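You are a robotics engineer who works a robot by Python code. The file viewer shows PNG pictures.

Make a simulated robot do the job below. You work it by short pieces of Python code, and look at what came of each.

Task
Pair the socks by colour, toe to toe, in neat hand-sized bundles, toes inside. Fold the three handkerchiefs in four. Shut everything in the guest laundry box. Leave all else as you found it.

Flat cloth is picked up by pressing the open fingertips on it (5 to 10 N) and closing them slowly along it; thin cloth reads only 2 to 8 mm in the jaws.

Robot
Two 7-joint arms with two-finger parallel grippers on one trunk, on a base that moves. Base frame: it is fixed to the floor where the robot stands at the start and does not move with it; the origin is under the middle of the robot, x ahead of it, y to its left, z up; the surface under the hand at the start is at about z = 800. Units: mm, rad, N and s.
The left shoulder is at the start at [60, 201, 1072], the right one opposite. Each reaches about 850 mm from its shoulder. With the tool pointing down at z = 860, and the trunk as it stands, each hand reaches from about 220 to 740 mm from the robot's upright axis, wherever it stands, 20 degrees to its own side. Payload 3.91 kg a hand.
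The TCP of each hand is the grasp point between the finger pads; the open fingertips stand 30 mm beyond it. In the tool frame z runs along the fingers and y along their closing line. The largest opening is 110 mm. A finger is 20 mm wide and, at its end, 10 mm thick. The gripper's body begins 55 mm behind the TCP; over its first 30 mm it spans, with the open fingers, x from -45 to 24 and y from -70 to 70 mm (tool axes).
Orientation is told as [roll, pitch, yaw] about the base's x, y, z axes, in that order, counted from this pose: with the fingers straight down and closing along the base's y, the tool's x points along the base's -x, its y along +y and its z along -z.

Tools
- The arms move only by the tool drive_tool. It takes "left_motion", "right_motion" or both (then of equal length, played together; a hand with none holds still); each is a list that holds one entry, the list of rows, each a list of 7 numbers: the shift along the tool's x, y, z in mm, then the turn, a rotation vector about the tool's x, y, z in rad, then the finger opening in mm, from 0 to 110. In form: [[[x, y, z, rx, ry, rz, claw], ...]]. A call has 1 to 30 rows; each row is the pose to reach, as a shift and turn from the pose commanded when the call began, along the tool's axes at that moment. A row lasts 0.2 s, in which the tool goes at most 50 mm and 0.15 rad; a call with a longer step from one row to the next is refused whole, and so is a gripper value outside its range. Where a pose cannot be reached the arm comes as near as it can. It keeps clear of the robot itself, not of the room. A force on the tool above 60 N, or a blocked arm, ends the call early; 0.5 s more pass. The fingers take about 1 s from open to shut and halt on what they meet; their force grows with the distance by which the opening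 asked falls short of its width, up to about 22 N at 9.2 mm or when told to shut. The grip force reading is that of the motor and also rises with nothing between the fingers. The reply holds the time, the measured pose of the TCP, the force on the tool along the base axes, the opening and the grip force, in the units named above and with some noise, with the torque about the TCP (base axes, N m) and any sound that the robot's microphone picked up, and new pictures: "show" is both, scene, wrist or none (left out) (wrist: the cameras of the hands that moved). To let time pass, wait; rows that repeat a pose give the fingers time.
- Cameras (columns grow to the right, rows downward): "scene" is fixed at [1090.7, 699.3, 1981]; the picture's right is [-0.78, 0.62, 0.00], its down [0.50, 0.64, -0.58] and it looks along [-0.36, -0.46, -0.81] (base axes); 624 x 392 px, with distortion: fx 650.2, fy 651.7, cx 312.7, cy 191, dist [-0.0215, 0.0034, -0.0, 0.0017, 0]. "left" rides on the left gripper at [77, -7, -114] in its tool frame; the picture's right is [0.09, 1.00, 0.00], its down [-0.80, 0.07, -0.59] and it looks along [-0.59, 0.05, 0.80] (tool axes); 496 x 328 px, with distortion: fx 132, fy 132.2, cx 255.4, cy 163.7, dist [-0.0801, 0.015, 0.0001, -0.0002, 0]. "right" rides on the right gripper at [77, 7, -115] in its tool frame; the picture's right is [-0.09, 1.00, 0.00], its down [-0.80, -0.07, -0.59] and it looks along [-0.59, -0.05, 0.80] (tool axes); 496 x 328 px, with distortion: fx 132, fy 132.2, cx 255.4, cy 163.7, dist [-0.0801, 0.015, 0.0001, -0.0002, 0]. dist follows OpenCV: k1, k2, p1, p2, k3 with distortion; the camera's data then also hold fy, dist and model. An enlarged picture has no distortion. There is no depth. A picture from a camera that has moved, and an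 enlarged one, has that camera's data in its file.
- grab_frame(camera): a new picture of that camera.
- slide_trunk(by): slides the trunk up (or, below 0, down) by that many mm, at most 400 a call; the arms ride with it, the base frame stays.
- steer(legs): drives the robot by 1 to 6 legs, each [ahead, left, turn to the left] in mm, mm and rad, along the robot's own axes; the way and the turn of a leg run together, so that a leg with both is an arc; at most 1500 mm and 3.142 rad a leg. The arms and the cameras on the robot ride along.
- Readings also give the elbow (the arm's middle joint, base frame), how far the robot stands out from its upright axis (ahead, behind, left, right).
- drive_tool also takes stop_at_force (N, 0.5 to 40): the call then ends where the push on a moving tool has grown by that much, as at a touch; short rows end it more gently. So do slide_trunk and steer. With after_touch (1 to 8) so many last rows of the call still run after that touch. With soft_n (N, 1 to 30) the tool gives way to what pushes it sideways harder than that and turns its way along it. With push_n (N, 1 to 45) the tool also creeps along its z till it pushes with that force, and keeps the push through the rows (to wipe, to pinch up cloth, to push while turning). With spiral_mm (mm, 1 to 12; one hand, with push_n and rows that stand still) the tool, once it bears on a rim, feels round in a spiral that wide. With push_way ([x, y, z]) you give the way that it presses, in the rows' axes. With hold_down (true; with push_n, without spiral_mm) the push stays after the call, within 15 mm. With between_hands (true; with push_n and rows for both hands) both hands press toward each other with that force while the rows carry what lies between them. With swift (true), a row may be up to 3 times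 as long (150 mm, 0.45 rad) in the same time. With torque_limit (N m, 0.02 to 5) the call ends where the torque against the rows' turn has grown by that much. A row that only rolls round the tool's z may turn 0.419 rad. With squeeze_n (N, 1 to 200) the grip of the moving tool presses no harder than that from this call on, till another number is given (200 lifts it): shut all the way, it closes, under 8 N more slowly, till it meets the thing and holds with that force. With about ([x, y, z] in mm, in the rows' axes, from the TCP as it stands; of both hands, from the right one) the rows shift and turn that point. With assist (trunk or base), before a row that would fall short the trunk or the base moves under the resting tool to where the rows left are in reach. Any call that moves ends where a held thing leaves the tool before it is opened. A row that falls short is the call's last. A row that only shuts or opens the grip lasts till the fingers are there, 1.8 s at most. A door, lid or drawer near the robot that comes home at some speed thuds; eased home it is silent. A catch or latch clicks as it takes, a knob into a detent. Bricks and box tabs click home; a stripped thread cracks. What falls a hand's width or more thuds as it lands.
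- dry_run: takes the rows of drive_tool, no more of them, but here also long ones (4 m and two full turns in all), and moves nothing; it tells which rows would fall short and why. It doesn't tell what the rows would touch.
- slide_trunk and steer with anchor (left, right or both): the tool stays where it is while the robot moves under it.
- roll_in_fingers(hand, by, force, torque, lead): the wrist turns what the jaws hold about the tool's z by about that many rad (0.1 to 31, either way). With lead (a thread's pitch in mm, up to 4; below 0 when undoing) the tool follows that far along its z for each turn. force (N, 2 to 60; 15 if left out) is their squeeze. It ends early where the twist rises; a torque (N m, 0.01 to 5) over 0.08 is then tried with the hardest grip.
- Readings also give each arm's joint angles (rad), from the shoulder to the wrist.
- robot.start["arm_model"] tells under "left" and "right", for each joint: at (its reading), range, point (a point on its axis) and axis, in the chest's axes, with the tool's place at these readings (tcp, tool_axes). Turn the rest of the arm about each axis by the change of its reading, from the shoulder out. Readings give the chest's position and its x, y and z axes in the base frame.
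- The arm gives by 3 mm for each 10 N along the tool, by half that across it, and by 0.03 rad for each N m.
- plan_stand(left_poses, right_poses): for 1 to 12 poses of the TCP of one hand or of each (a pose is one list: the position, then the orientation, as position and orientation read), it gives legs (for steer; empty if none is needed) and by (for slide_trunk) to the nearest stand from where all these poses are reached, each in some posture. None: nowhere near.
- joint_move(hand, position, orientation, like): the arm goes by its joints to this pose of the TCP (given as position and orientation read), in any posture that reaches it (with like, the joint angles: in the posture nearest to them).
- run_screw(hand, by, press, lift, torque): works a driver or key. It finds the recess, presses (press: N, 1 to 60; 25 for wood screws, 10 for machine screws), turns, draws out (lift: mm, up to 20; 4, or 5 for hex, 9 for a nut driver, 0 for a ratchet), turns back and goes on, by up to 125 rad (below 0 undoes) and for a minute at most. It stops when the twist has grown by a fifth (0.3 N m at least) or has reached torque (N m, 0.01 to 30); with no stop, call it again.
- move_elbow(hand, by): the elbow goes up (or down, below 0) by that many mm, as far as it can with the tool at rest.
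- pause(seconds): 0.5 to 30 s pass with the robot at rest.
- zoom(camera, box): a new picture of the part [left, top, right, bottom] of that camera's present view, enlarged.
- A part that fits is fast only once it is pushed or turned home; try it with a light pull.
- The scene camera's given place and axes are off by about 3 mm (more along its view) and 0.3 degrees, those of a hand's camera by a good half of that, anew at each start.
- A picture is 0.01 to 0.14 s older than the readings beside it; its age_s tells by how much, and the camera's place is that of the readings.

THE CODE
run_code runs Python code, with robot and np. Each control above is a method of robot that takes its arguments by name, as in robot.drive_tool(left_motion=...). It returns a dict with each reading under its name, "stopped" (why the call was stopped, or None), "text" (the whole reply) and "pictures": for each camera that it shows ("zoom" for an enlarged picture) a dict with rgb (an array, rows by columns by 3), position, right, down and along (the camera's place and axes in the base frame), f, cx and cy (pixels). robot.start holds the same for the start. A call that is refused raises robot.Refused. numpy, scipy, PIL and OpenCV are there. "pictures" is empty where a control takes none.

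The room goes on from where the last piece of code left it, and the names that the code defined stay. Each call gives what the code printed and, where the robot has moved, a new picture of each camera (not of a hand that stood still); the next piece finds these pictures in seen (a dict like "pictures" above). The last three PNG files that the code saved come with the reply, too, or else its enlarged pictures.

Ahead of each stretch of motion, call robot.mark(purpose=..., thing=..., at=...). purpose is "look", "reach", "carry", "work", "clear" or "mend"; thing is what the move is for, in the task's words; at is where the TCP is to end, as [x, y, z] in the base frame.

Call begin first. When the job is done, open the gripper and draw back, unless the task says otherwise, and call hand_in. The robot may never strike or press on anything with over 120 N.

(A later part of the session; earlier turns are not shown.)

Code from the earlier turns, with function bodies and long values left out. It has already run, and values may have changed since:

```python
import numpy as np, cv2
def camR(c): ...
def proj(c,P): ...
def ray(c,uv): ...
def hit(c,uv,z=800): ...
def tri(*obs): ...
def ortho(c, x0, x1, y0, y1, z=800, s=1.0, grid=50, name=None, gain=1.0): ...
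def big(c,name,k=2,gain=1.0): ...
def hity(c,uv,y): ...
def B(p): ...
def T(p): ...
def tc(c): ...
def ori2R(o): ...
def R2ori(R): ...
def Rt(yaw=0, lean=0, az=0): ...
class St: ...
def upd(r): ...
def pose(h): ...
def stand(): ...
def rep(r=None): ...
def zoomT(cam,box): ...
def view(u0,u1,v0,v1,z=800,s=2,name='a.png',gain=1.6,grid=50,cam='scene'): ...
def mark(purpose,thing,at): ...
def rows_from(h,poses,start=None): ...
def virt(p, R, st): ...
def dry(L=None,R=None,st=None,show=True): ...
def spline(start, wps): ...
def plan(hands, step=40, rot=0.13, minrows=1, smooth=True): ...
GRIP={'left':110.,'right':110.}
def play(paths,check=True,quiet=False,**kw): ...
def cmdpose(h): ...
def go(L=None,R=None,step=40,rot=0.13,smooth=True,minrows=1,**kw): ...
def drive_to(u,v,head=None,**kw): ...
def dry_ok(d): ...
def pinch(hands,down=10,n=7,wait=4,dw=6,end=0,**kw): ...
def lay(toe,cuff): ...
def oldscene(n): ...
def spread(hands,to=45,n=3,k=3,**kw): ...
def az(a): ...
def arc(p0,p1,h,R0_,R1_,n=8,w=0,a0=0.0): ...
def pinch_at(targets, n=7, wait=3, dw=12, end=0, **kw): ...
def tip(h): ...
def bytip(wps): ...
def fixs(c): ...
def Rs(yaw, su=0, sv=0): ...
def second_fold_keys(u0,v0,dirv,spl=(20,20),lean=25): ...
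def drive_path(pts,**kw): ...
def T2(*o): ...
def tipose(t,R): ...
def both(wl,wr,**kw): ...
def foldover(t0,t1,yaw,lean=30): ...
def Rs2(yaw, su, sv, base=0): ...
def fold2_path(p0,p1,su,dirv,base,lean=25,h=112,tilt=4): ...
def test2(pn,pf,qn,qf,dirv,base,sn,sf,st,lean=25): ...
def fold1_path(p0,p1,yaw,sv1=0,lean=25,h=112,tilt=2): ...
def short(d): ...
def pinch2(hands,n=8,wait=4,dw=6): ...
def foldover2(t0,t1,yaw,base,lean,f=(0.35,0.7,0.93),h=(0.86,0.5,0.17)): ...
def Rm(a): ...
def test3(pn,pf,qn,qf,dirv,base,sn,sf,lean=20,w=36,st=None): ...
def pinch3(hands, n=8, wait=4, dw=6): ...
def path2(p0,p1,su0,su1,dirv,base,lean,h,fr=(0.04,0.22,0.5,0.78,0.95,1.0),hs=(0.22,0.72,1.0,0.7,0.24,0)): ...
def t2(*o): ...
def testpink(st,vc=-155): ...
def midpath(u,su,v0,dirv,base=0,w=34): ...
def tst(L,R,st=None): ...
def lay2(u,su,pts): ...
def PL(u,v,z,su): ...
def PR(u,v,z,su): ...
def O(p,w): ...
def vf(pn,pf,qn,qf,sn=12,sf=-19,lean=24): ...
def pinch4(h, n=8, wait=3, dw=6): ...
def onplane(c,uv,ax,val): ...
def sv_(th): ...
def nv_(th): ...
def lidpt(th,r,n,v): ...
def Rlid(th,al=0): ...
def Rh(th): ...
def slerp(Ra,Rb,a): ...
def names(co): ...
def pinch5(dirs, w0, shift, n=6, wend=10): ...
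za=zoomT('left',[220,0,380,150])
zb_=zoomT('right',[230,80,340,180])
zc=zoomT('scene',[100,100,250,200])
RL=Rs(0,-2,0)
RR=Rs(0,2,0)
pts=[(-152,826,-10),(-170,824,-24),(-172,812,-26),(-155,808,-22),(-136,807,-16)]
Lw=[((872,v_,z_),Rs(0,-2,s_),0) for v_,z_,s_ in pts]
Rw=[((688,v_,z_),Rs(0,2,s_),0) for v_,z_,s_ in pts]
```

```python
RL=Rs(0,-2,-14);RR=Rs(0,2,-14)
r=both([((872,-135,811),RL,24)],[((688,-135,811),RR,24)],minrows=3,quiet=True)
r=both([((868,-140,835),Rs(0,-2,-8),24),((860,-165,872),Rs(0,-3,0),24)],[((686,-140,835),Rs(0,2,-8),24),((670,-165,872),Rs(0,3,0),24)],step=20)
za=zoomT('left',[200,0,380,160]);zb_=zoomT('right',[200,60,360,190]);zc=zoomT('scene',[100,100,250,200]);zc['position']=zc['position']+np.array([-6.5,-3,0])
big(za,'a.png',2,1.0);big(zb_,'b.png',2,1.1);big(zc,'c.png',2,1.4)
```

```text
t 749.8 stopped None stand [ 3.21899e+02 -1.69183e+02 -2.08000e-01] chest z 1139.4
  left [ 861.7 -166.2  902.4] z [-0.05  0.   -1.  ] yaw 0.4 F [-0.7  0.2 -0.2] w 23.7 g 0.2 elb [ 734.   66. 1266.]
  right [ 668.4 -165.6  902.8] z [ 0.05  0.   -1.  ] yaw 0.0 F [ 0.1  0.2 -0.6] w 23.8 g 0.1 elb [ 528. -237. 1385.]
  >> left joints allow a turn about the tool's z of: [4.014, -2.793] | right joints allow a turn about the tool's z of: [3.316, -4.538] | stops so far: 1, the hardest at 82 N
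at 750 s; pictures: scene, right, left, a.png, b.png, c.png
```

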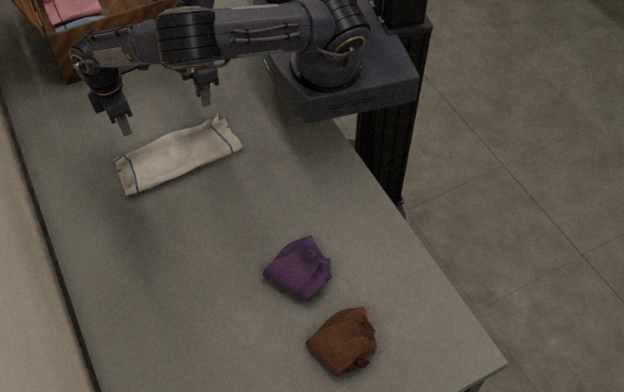

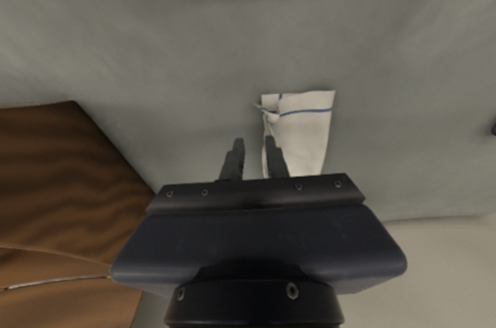

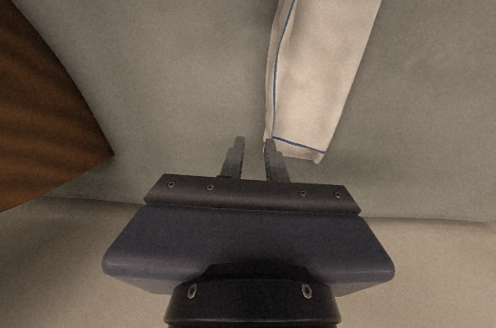

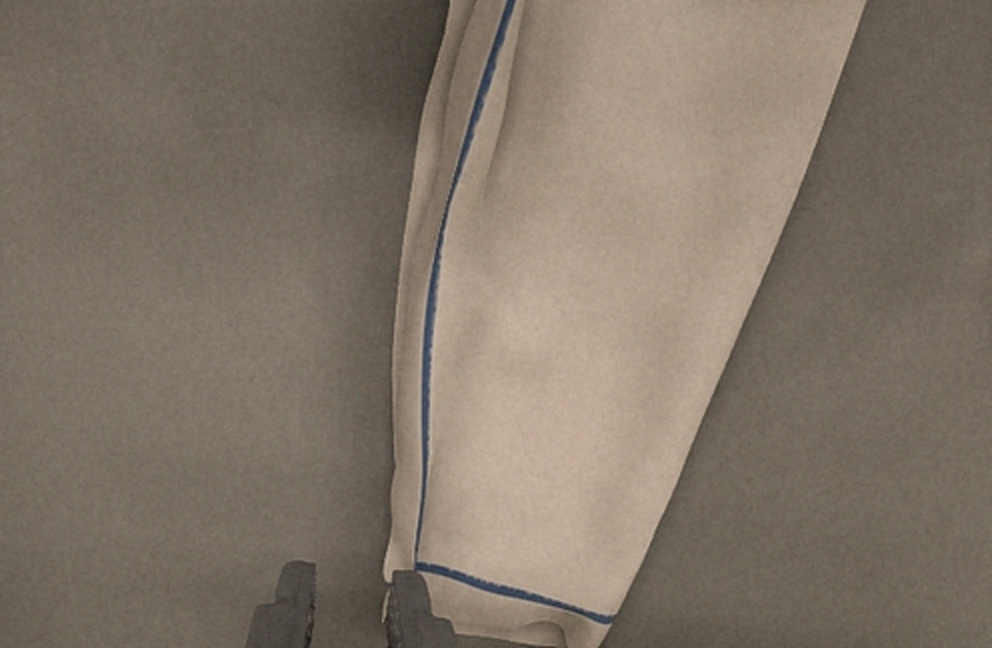

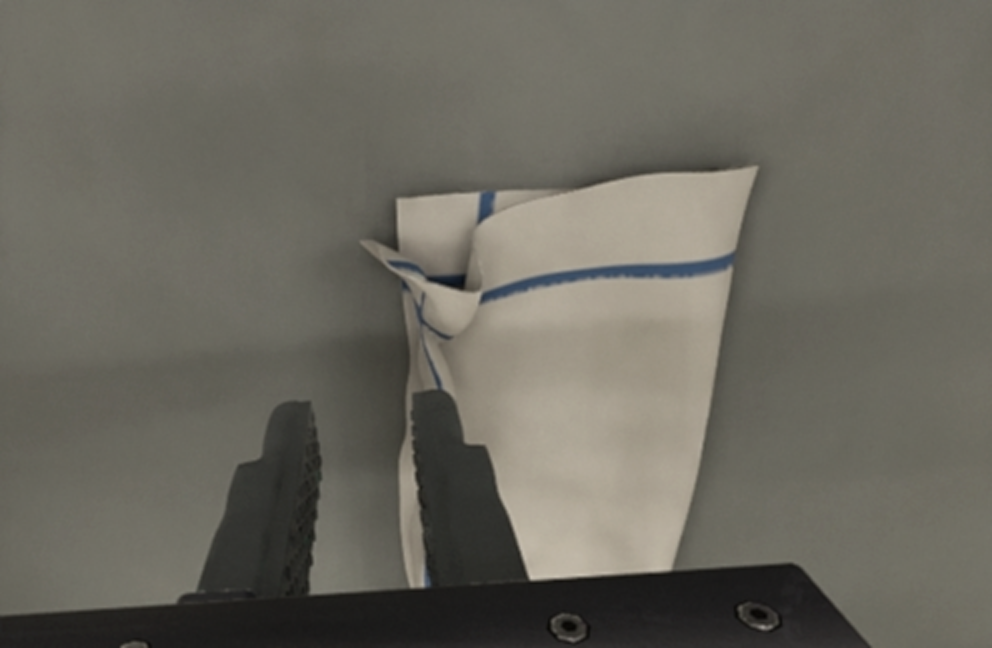

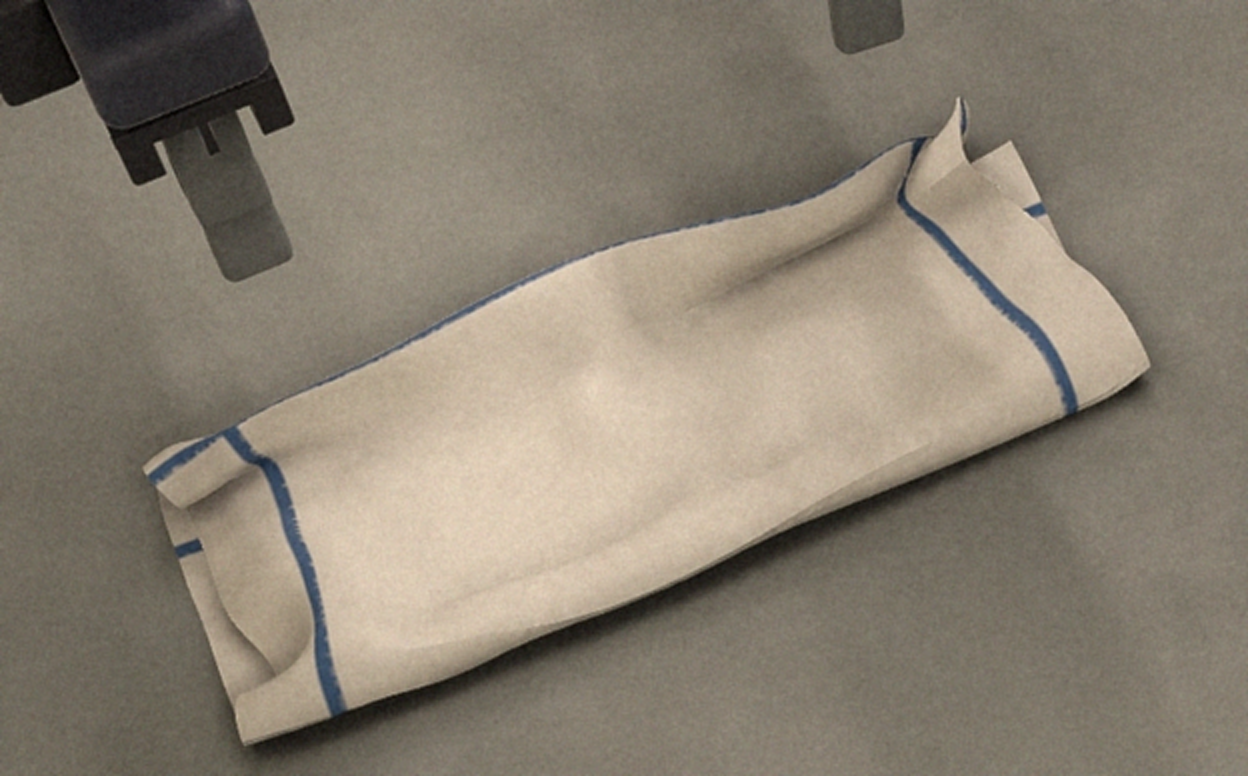

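```python
print('far cross top',t2((za,(417,568)),(zc,(232,430))))
print('near cross top',t2((zb_,(421,320)),(zc,(918,140))))
print('near corner top',t2((zb_,(361,241)),(zc,(960,97))))
for zz in (815,822,828):
    print(zz,[hit(za,np.array(p)/2,zz).round(0) for p in [(510,5),(455,190),(428,350)]],[hit(zc,np.array(p)/2,zz).round(0) for p in [(790,205),(620,245),(440,325)]])
print('outer edge',[hit(za,np.array(p)/2,801).round(0) for p in [(447,5),(410,190),(393,400),(385,570)]],[hit(zb_,np.array(p)/2,801).round(0) for p in [(397,198),(400,480)]])
view(600,950,-200,20,s=3,name='a.png',gain=1.4)
```

```text
far cross top (array([ 878.5, -137.9,  815.7]), array([5.8, 5.8]))
near cross top (array([ 660.6, -147.2,  823.7]), array([0.7, 0.7]))
near corner top (array([ 639. , -164.8,  815. ]), array([2.1, 2.1]))
815 [array([ 711., -138.,  815.]), array([ 748., -145.,  815.]), array([ 790., -146.,  815.])] [array([ 704., -149.,  815.]), array([ 756., -158.,  815.]), array([ 815., -152.,  815.])]
822 [array([ 714., -139.,  822.]), array([ 749., -146.,  822.]), array([ 790., -147.,  822.])] [array([ 706., -143.,  822.]), array([ 757., -151.,  822.]), array([ 816., -146.,  822.])]
828 [array([ 716., -140.,  828.]), array([ 751., -147.,  828.]), array([ 790., -148.,  828.])] [array([ 707., -137.,  828.]), array([ 758., -146.,  828.]), array([ 817., -141.,  828.])]
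outer edge [array([ 707., -153.,  801.]), array([ 747., -158.,  801.]), array([ 808., -155.,  801.]), array([ 881., -149.,  801.])] [array([ 629., -152.,  801.]), array([ 738., -157.,  801.])]
at 750 s; pictures: a.png
```

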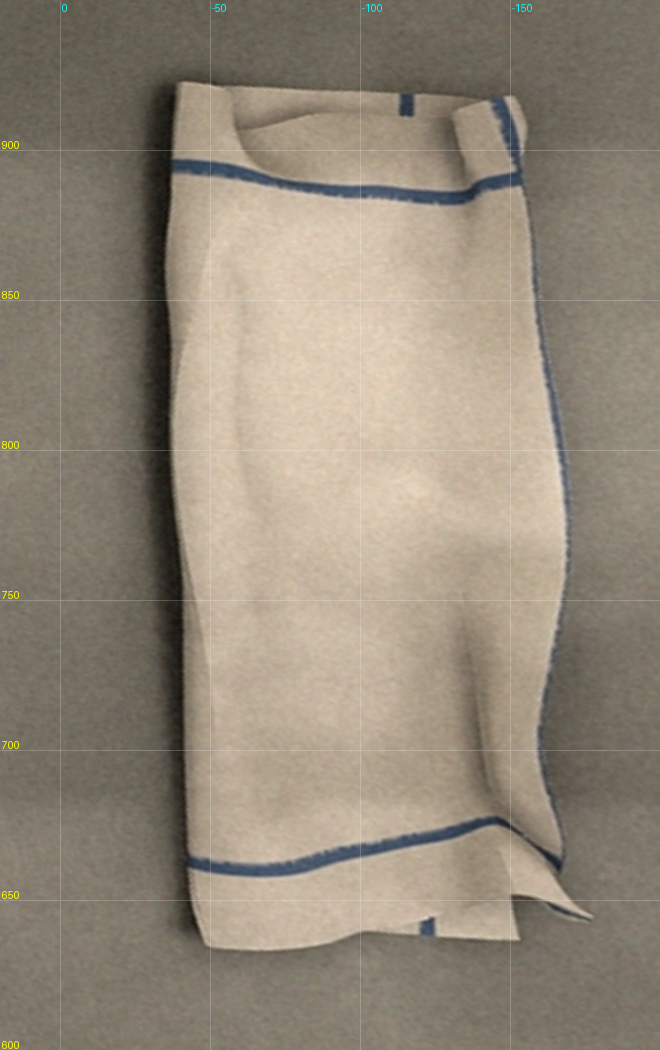

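```python
R9=Rs(-90,0,0)
Lw=[((858,-165,868),Rs(-45,-2,0),45),((853,-158,845),R9,60),((852,-152,830),R9,60),((852,-138,815),R9,60),((852,-127,806),R9,60)]
Rw=[((672,-165,868),Rs(-45,2,0),45),((688,-160,845),R9,60),((690,-155,830),R9,60),((690,-141,815),R9,60),((690,-129,806),R9,60)]
print(tst(Lw,Rw))
```

```text
every row is in reach
at 750 s; pictures: scene
```

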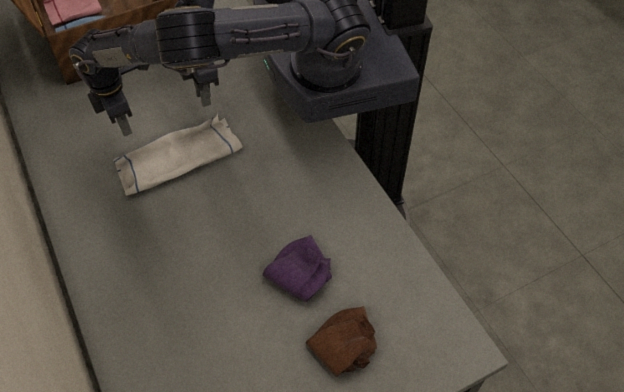

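```python
mark('work','white handkerchief',(852,-127,834))
r=both(Lw,Rw,step=14);GRIP['left']=GRIP['right']=60
c=robot.grab_frame(camera='left')['pictures']['left'];big(c,'a.png',2,1.0)
c=robot.grab_frame(camera='right')['pictures']['right'];big(c,'b.png',2,1.0)
big(zoomT('scene',[100,100,250,200]),'c.png',2,1.4)
```

```text
t 753.6 stopped None stand [ 3.21899e+02 -1.69183e+02 -2.08000e-01] chest z 1140.1
  left [ 852.4 -126.1  836. ] z [-0. -0. -1.] yaw -90.2 F [-0.9  0.1 -0.1] w 59.5 g 0.0 elb [ 741.  113. 1210.]
  right [ 689.8 -128.7  835.4] z [-0. -0. -1.] yaw -89.9 F [ 0.1 -0.1  0.2] w 60.0 g 0.2 elb [ 522. -144. 1305.]
  >> left joints allow a turn about the tool's z of: [2.443, -4.363] | right joints allow a turn about the tool's z of: [1.571, -6.109] | stops so far: 1, the hardest at 82 N
at 754 s; pictures: scene, right, left, a.png, b.png, c.png
```

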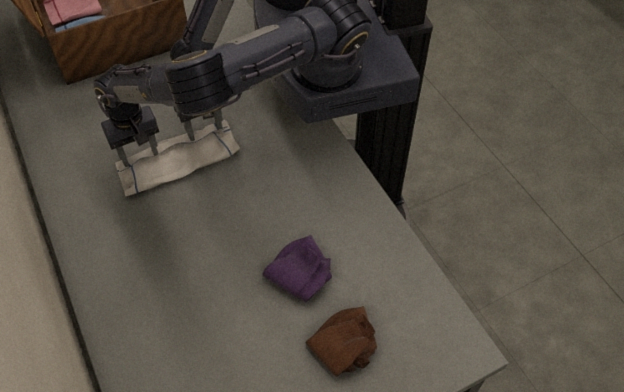

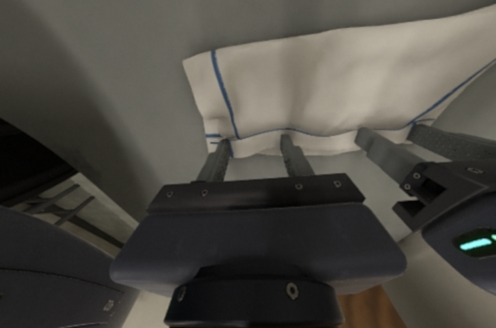

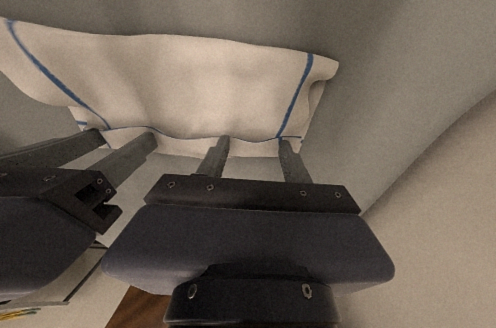

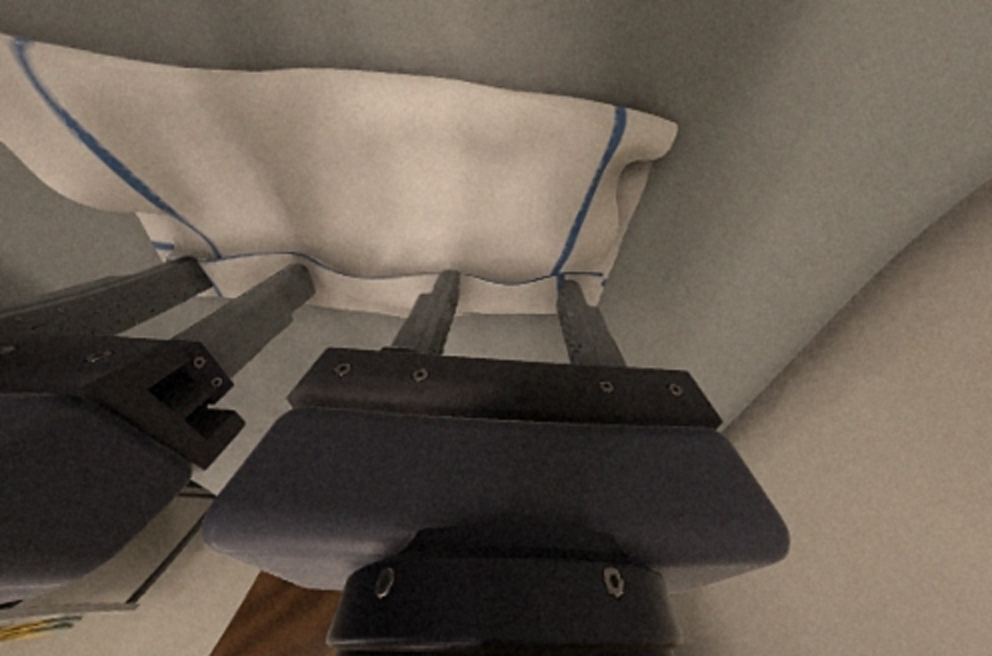

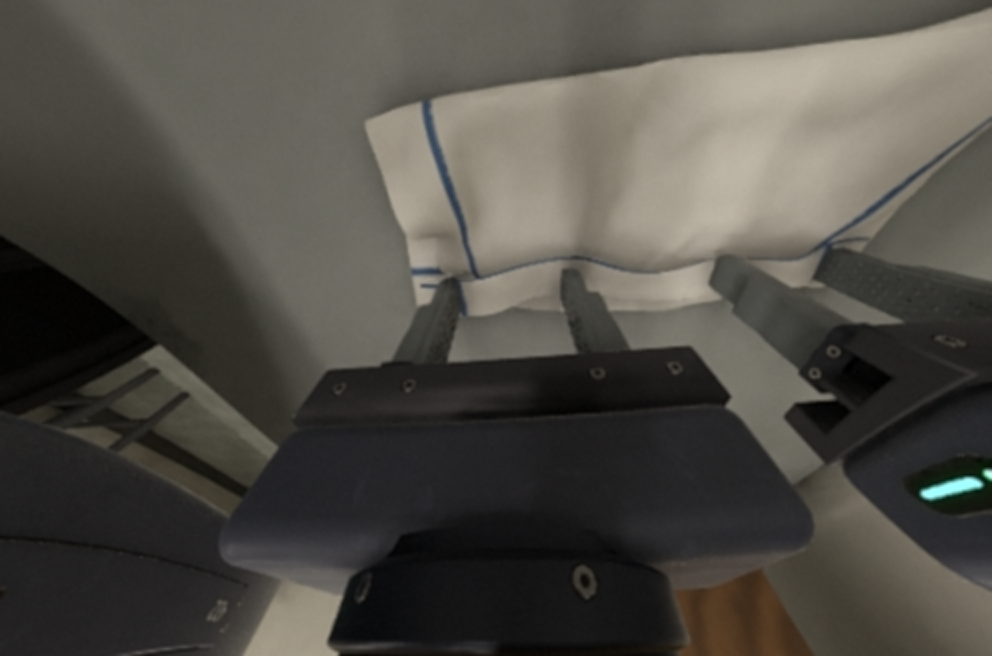

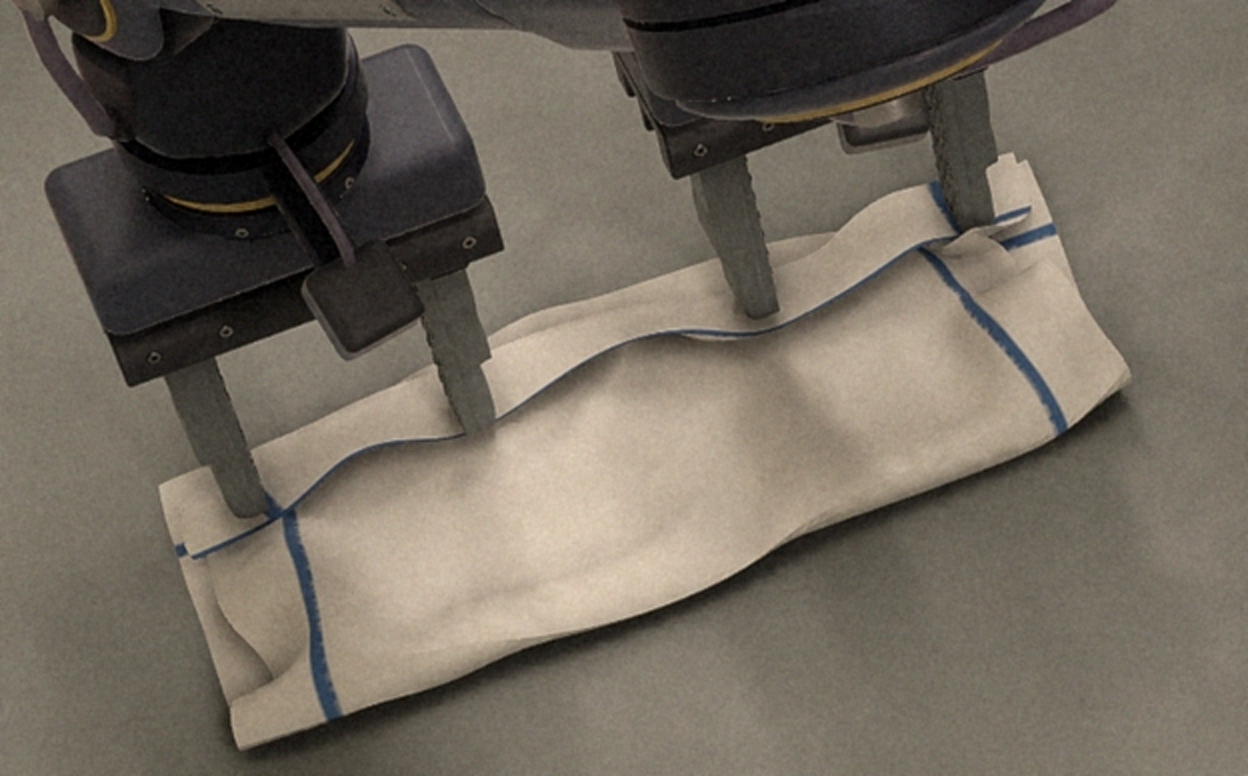

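```python
Lw=[((852,-133,822),R9,56),((858,-130,842),Rs(-60,0,0),44),((866,-124,845),Rs(0,0,0),36)]
Rw=[((690,-135,822),R9,56),((686,-131,842),Rs(-60,0,0),44),((682,-125,845),Rs(0,0,0),36)]
print(tst(Lw,Rw))
mark('mend','white handkerchief',(866,-124,875))
r=both(Lw,Rw,step=16,rot=0.145);GRIP['left']=GRIP['right']=36
view(600,950,-200,20,z=806,s=3,name='a.png',gain=1.0,cam='left')
view(600,950,-200,20,z=806,s=3,name='b.png',gain=1.0,cam='right')
big(zoomT('scene',[100,100,250,200]),'c.png',2,1.4)
```

```text
every row is in reach
t 757.2 stopped None stand [ 3.21899e+02 -1.69183e+02 -2.08000e-01] chest z 1140.2
  left [ 865.8 -123.7  874.7] z [ 0.  0. -1.] yaw -0.1 F [-0.6  0.1  0. ] w 36.3 g 0.0 elb [ 731.   96. 1258.]
  right [ 681.3 -125.5  874.8] z [ 0. -0. -1.] yaw 0.1 F [-0.1 -0.  -0.2] w 35.2 g 0.0 elb [ 547. -209. 1351.]
  >> left joints allow a turn about the tool's z of: [4.014, -2.967] | right joints allow a turn about the tool's z of: [3.142, -4.538] | stops so far: 1, the hardest at 82 N
at 757 s; pictures: scene, right, left, a.png, b.png, c.png
```

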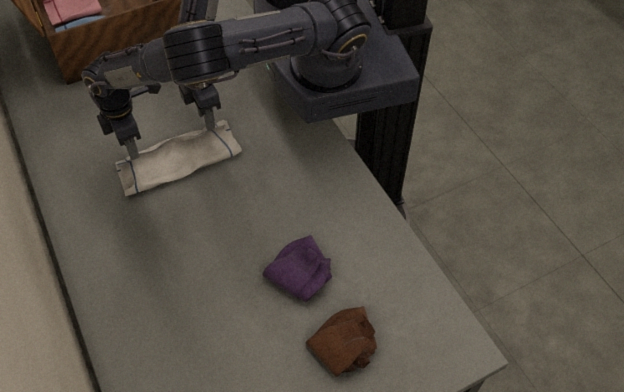

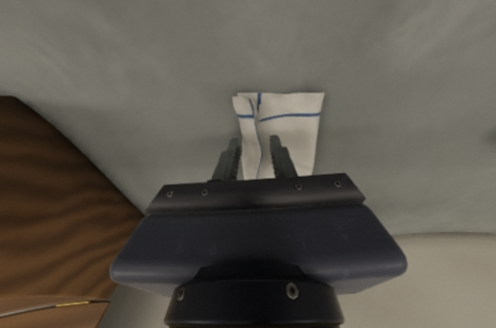

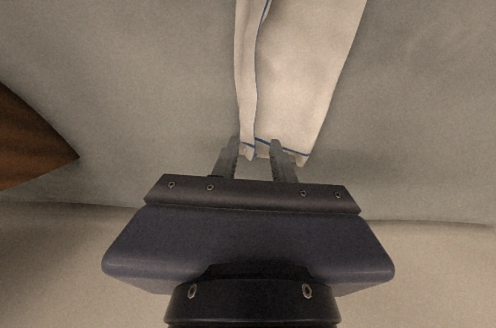

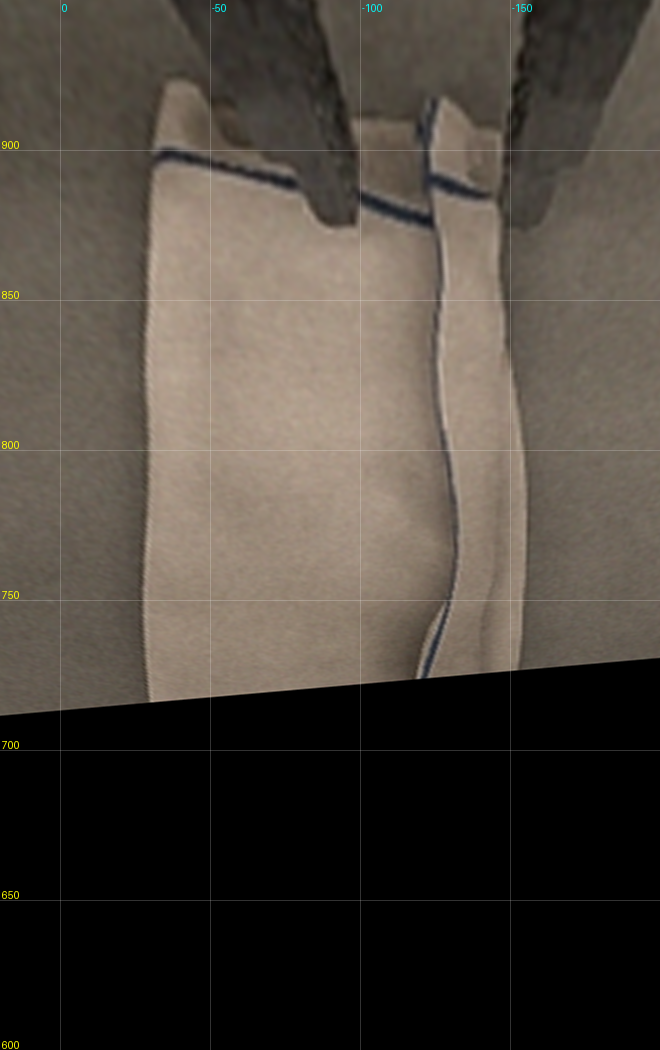

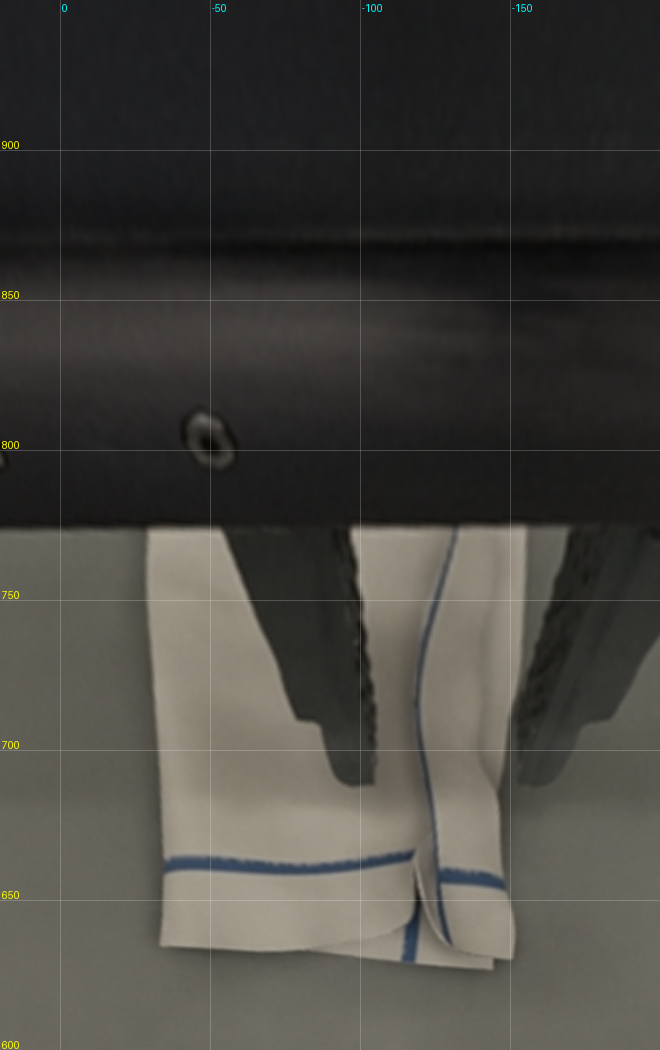

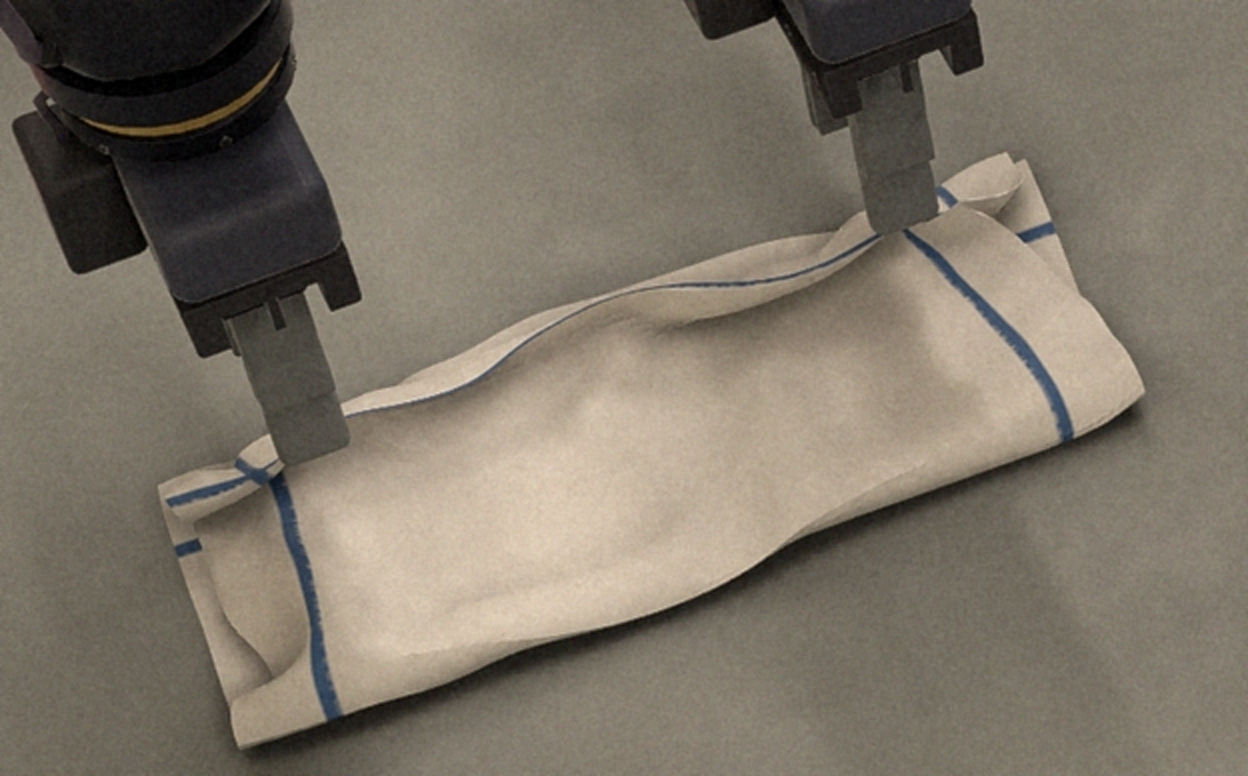

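```python
Rv=Rs(0,0,0)
r=both([((866,-120,820),Rv,32),((866,-120,805),Rv,32)],[((682,-120,820),Rv,32),((682,-120,805),Rv,32)],step=14,quiet=True)
ws=np.linspace(32,64,9)[1:];ss=np.linspace(0,16,9)
rows=[[0,0,0,0,0,0,32]]*3+[[0,float(ss[i]),0,0,0,0,float(ws[i])] for i in range(8)]+[[0,16,0,0,0,0,64]]*3
mark('work','white handkerchief',(866,-104,833))
r=upd(robot.drive_tool(left_motion=[rows],right_motion=[rows],push_n=5));rep(r);GRIP['left']=GRIP['right']=64
view(600,950,-200,20,z=804,s=3,name='a.png',gain=1.0,cam='left')
view(600,950,-200,20,z=804,s=3,name='b.png',gain=1.0,cam='right')
big(zoomT('scene',[100,100,250,200]),'c.png',2,1.4)
```

```text
t 761.2 stopped None stand [ 3.21899e+02 -1.69183e+02 -2.08000e-01] chest z 1140.2
  left [ 866.8 -105.1  831.6] z [ 0. -0. -1.] yaw -0.2 F [-0.7 -0.6  4.6] w 63.7 g 0.1 elb [ 738.  100. 1236.]
  right [ 682.2 -104.1  831.4] z [ 0.  0. -1.] yaw 0.1 F [ 0.5 -1.2  5. ] w 63.8 g 0.4 elb [ 560. -186. 1314.]
  >> left joints allow a turn about the tool's z of: [4.014, -2.967] | right joints allow a turn about the tool's z of: [3.142, -4.538] | stops so far: 1, the hardest at 82 N
at 763 s; pictures: scene, right, left, a.png, b.png, c.png
```

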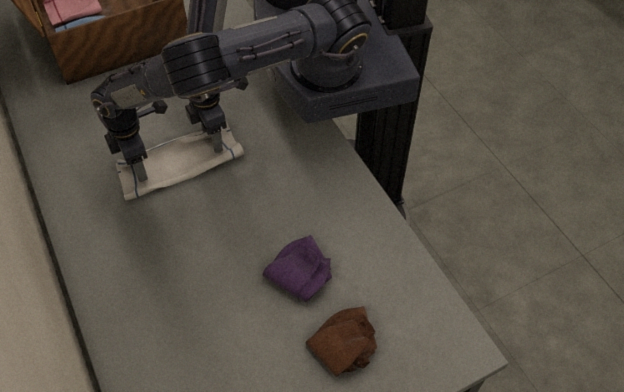

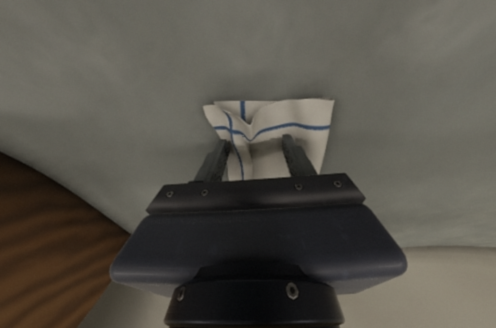

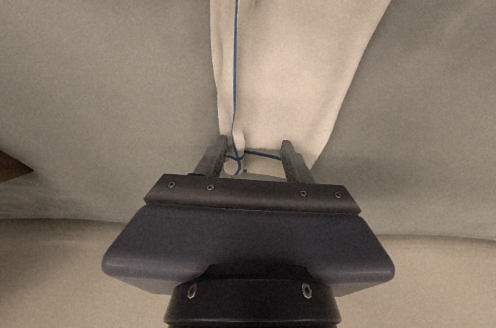

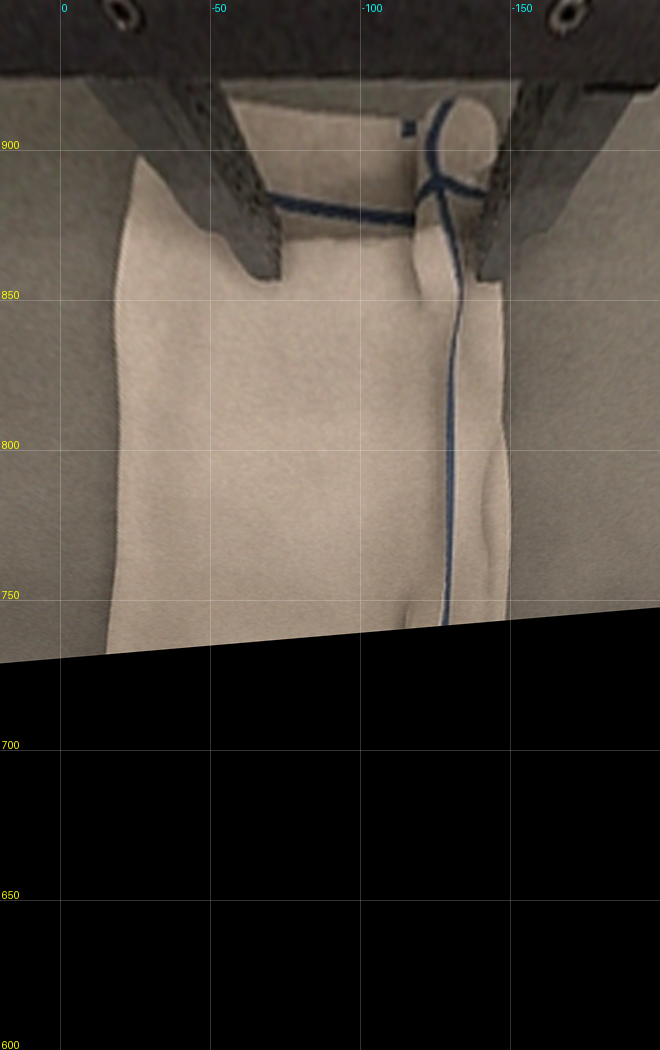

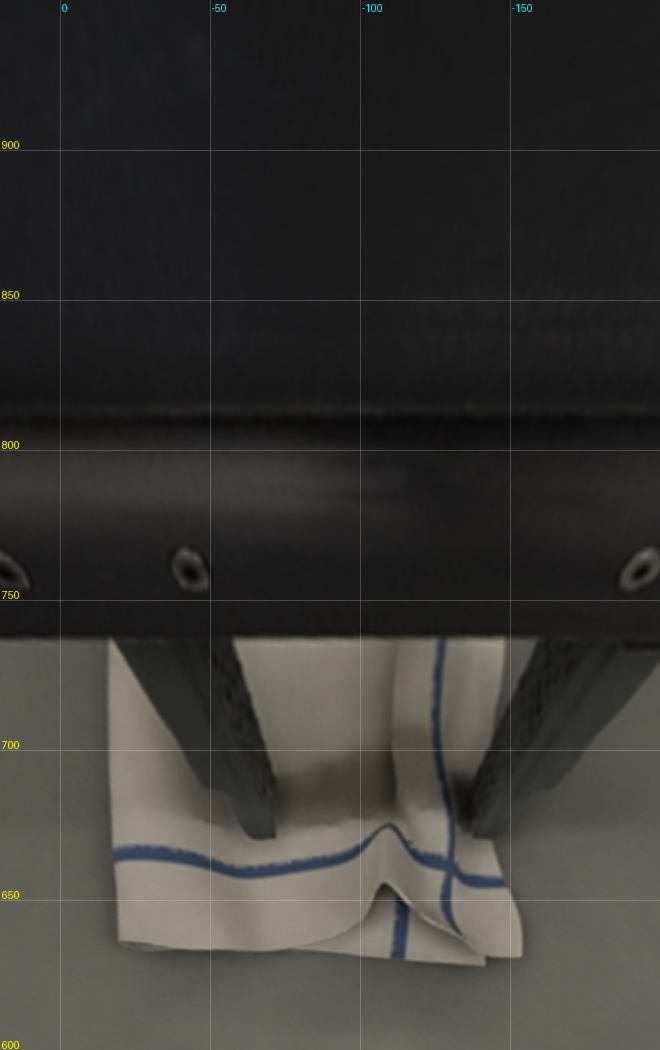

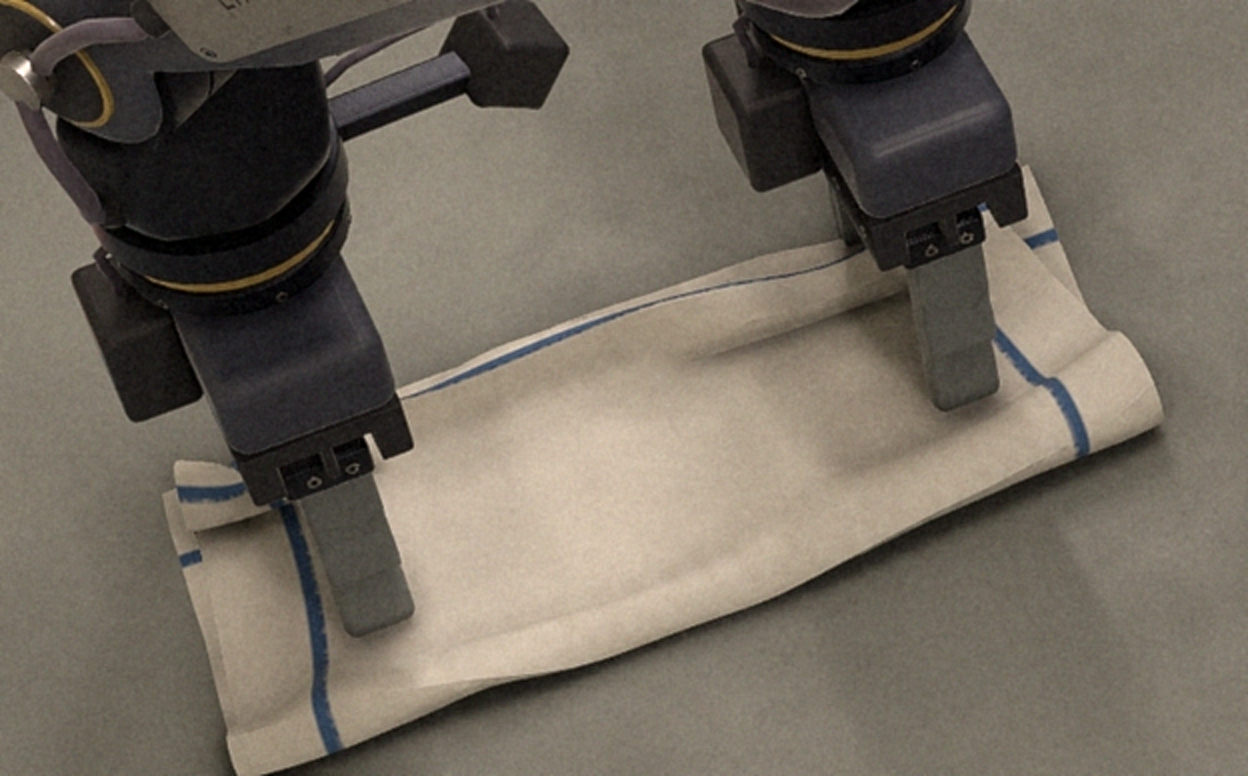

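```python
ws=np.linspace(64,80,5)[1:];ss=np.linspace(0,8,5)
rows=[[0,float(ss[i]),0,0,0,0,float(ws[i])] for i in range(4)]+[[0,8,0,0,0,0,80]]*12
r=upd(robot.drive_tool(left_motion=[rows],right_motion=[rows],push_n=7));rep(r);GRIP['left']=GRIP['right']=80
mark('reach','white handkerchief',(895,-85,895))
Lw=[((867,-96,825),Rv,80),((880,-92,855),Rs(-40,0,0),60),((895,-85,865),R9,40)]
Rw=[((682,-96,825),Rv,80),((672,-150,880),Rs(-10,0,0),60),((665,-300,930),Rs(-30,0,0),46)]
print(tst(Lw,Rw))
r=both(Lw,Rw,step=30,rot=0.145);GRIP['left']=40;GRIP['right']=46
view(780,960,-190,30,z=803,s=4,name='a.png',gain=1.0,cam='left')
view(600,950,-200,20,s=3,name='b.png',gain=1.4)
big(zoomT('scene',[100,100,250,210]),'c.png',2,1.4)
```

```text
t 766.4 stopped None stand [ 3.21899e+02 -1.69183e+02 -2.08000e-01] chest z 1140.2
  left [866.1 -97.3 831.5] z [ 0.01 -0.   -1.  ] yaw 0.3 F [-0.4 -1.1  6.7] w 79.8 g 0.0 elb [ 736.  104. 1239.]
  right [683.1 -95.6 831.3] z [ 0. -0. -1.] yaw -0.0 F [ 0.4 -1.6  6.5] w 80.3 g 0.0 elb [ 558. -181. 1311.]
  >> left joints allow a turn about the tool's z of: [4.014, -2.967] | right joints allow a turn about the tool's z of: [2.967, -4.538] | stops so far: 1, the hardest at 82 N
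every row is in reach
t 769.5 stopped None stand [ 3.21899e+02 -1.69183e+02 -2.08000e-01] chest z 1139.7
  left [895.1 -85.  893.9] z [-0.01  0.01 -1.  ] yaw -90.0 F [-0.8  0.4  0. ] w 40.5 g 0.1 elb [ 725.  138. 1236.]
  right [ 663.5 -301.7  957.9] z [-0.01  0.01 -1.  ] yaw -30.1 F [0.2 0.4 0. ] w 45.4 g 0.1 elb [ 504. -326. 1432.]
  >> left joints allow a turn about the tool's z of: [2.269, -4.887] | right joints allow a turn about the tool's z of: [3.316, -4.712] | stops so far: 1, the hardest at 82 N
at 770 s; pictures: scene, right, left, a.png, b.png, c.png
```

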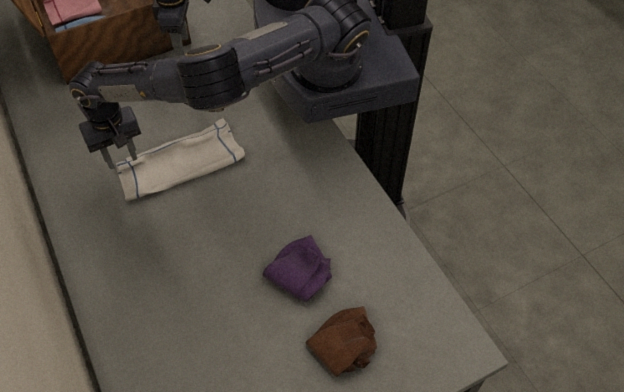

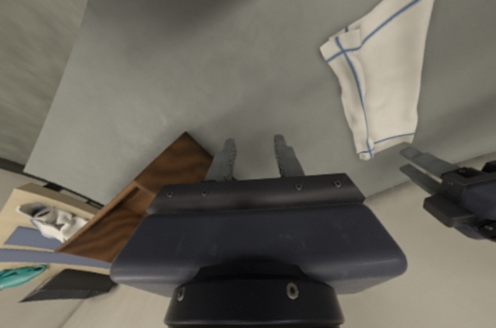

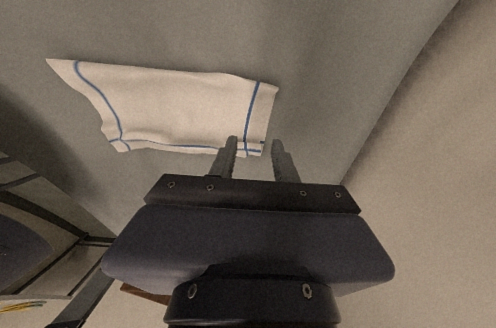

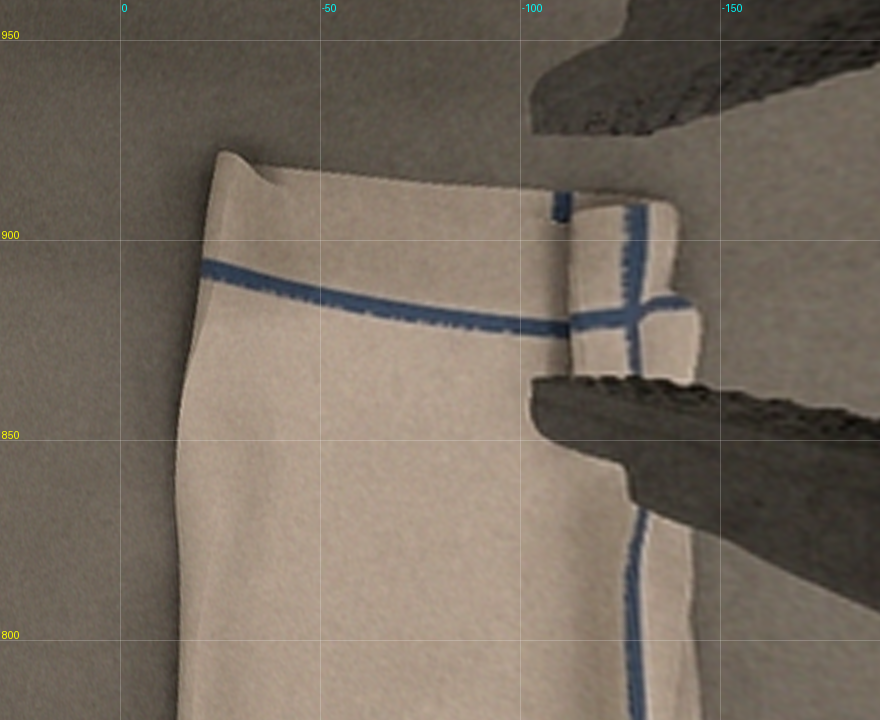

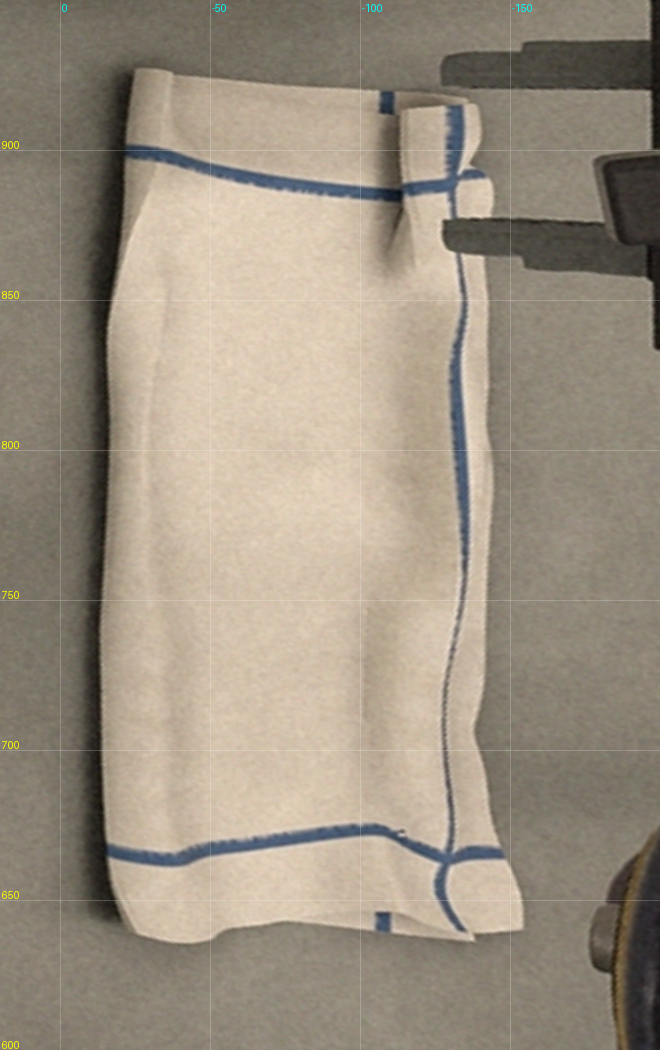

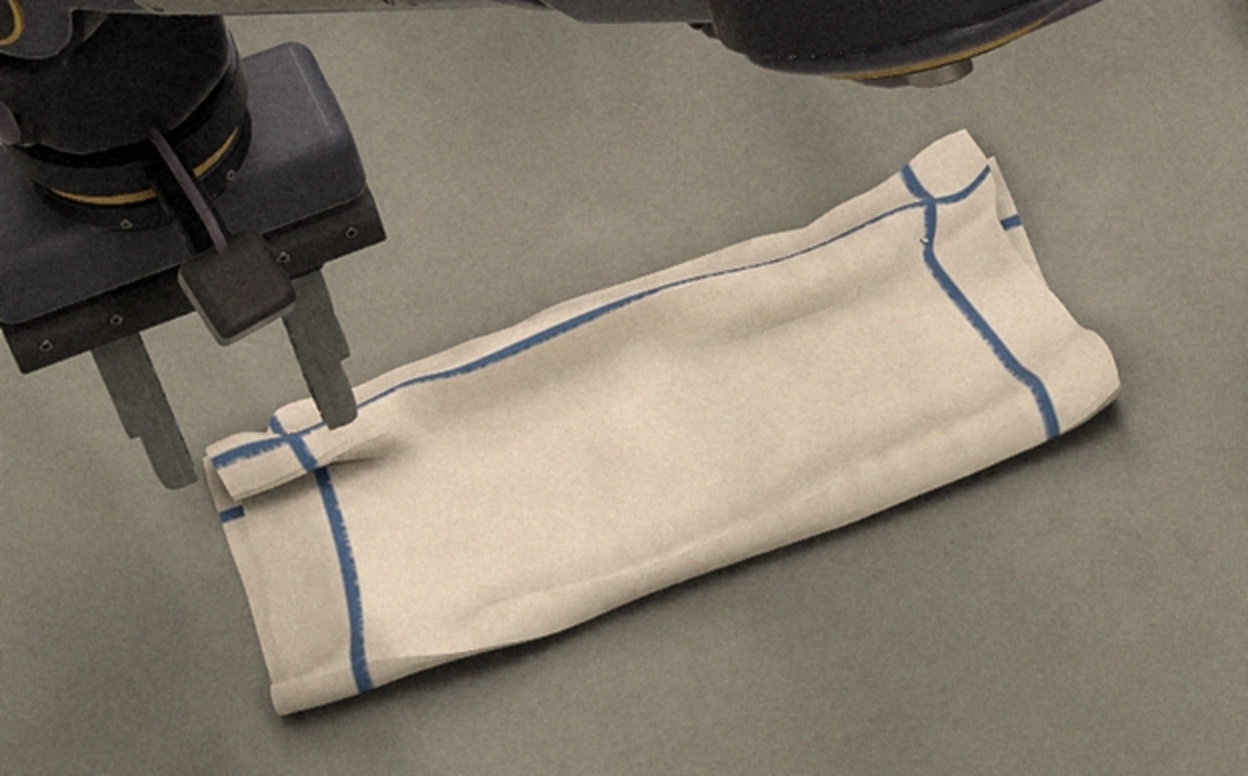

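```python
RF=Rs2(-90,0,0,-2)
r=go(L=bytip([((888,-86,830),RF,38),((887,-86,804.5),RF,38)]),step=16,quiet=True);GRIP['left']=38
r=pinch4('left',n=9)
if pose('left')[2]>5:
    r=upd(robot.drive_tool(left_motion=[[[0,0,-0.7,0,0,0,9]]*2+[[0,0,-1.2,0,0,0,0]]*3]));rep(r)
mark('work','white handkerchief',(880,-86,870))
r=go(L=bytip([((886,-86,815),RF,0),((878,-86,838),Rs2(-90,-6,0,-2),0)]),step=10)
c=robot.grab_frame(camera='left')['pictures']['left'];big(c,'a.png',2,1.0)
big(zoomT('scene',[90,110,200,215]),'b.png',2,1.4)
big(zoomT('right',[320,70,440,180]),'c.png',2,1.1)
```

```text
t 774.5 stopped None stand [ 3.21899e+02 -1.69183e+02 -2.08000e-01] chest z 1140.0
  left [887.8 -86.  831.5] z [ 0.01 -0.   -1.  ] yaw -92.0 F [-2.1  0.2  9.2] w 1.9 g 14.8 elb [ 736.  135. 1200.]
  right [ 663.2 -301.5  957.5] z [-0.01  0.01 -1.  ] yaw -30.0 F [0.4 0.1 0. ] w 45.4 g 0.2 elb [ 505. -326. 1432.]
  >> left joints allow a turn about the tool's z of: [2.269, -5.061] | stops so far: 1, the hardest at 82 N
t 775.8 stopped None stand [ 3.21899e+02 -1.69183e+02 -2.08000e-01] chest z 1140.0
  left [880.7 -86.2 867.9] z [-0.11  0.01 -0.99] yaw -92.2 F [-0.4  0.1 -0.1] w 1.9 g 15.3 elb [ 733.  134. 1215.]
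  right [ 663.5 -301.3  957.5] z [-0.01  0.01 -1.  ] yaw -30.0 F [ 0.4  0.2 -0.2] w 45.4 g 0.0 elb [ 504. -326. 1432.]
  >> left joints allow a turn about the tool's z of: [2.269, -4.887] | stops so far: 1, the hardest at 82 N
at 776 s; pictures: scene, left, a.png, b.png, c.png
```

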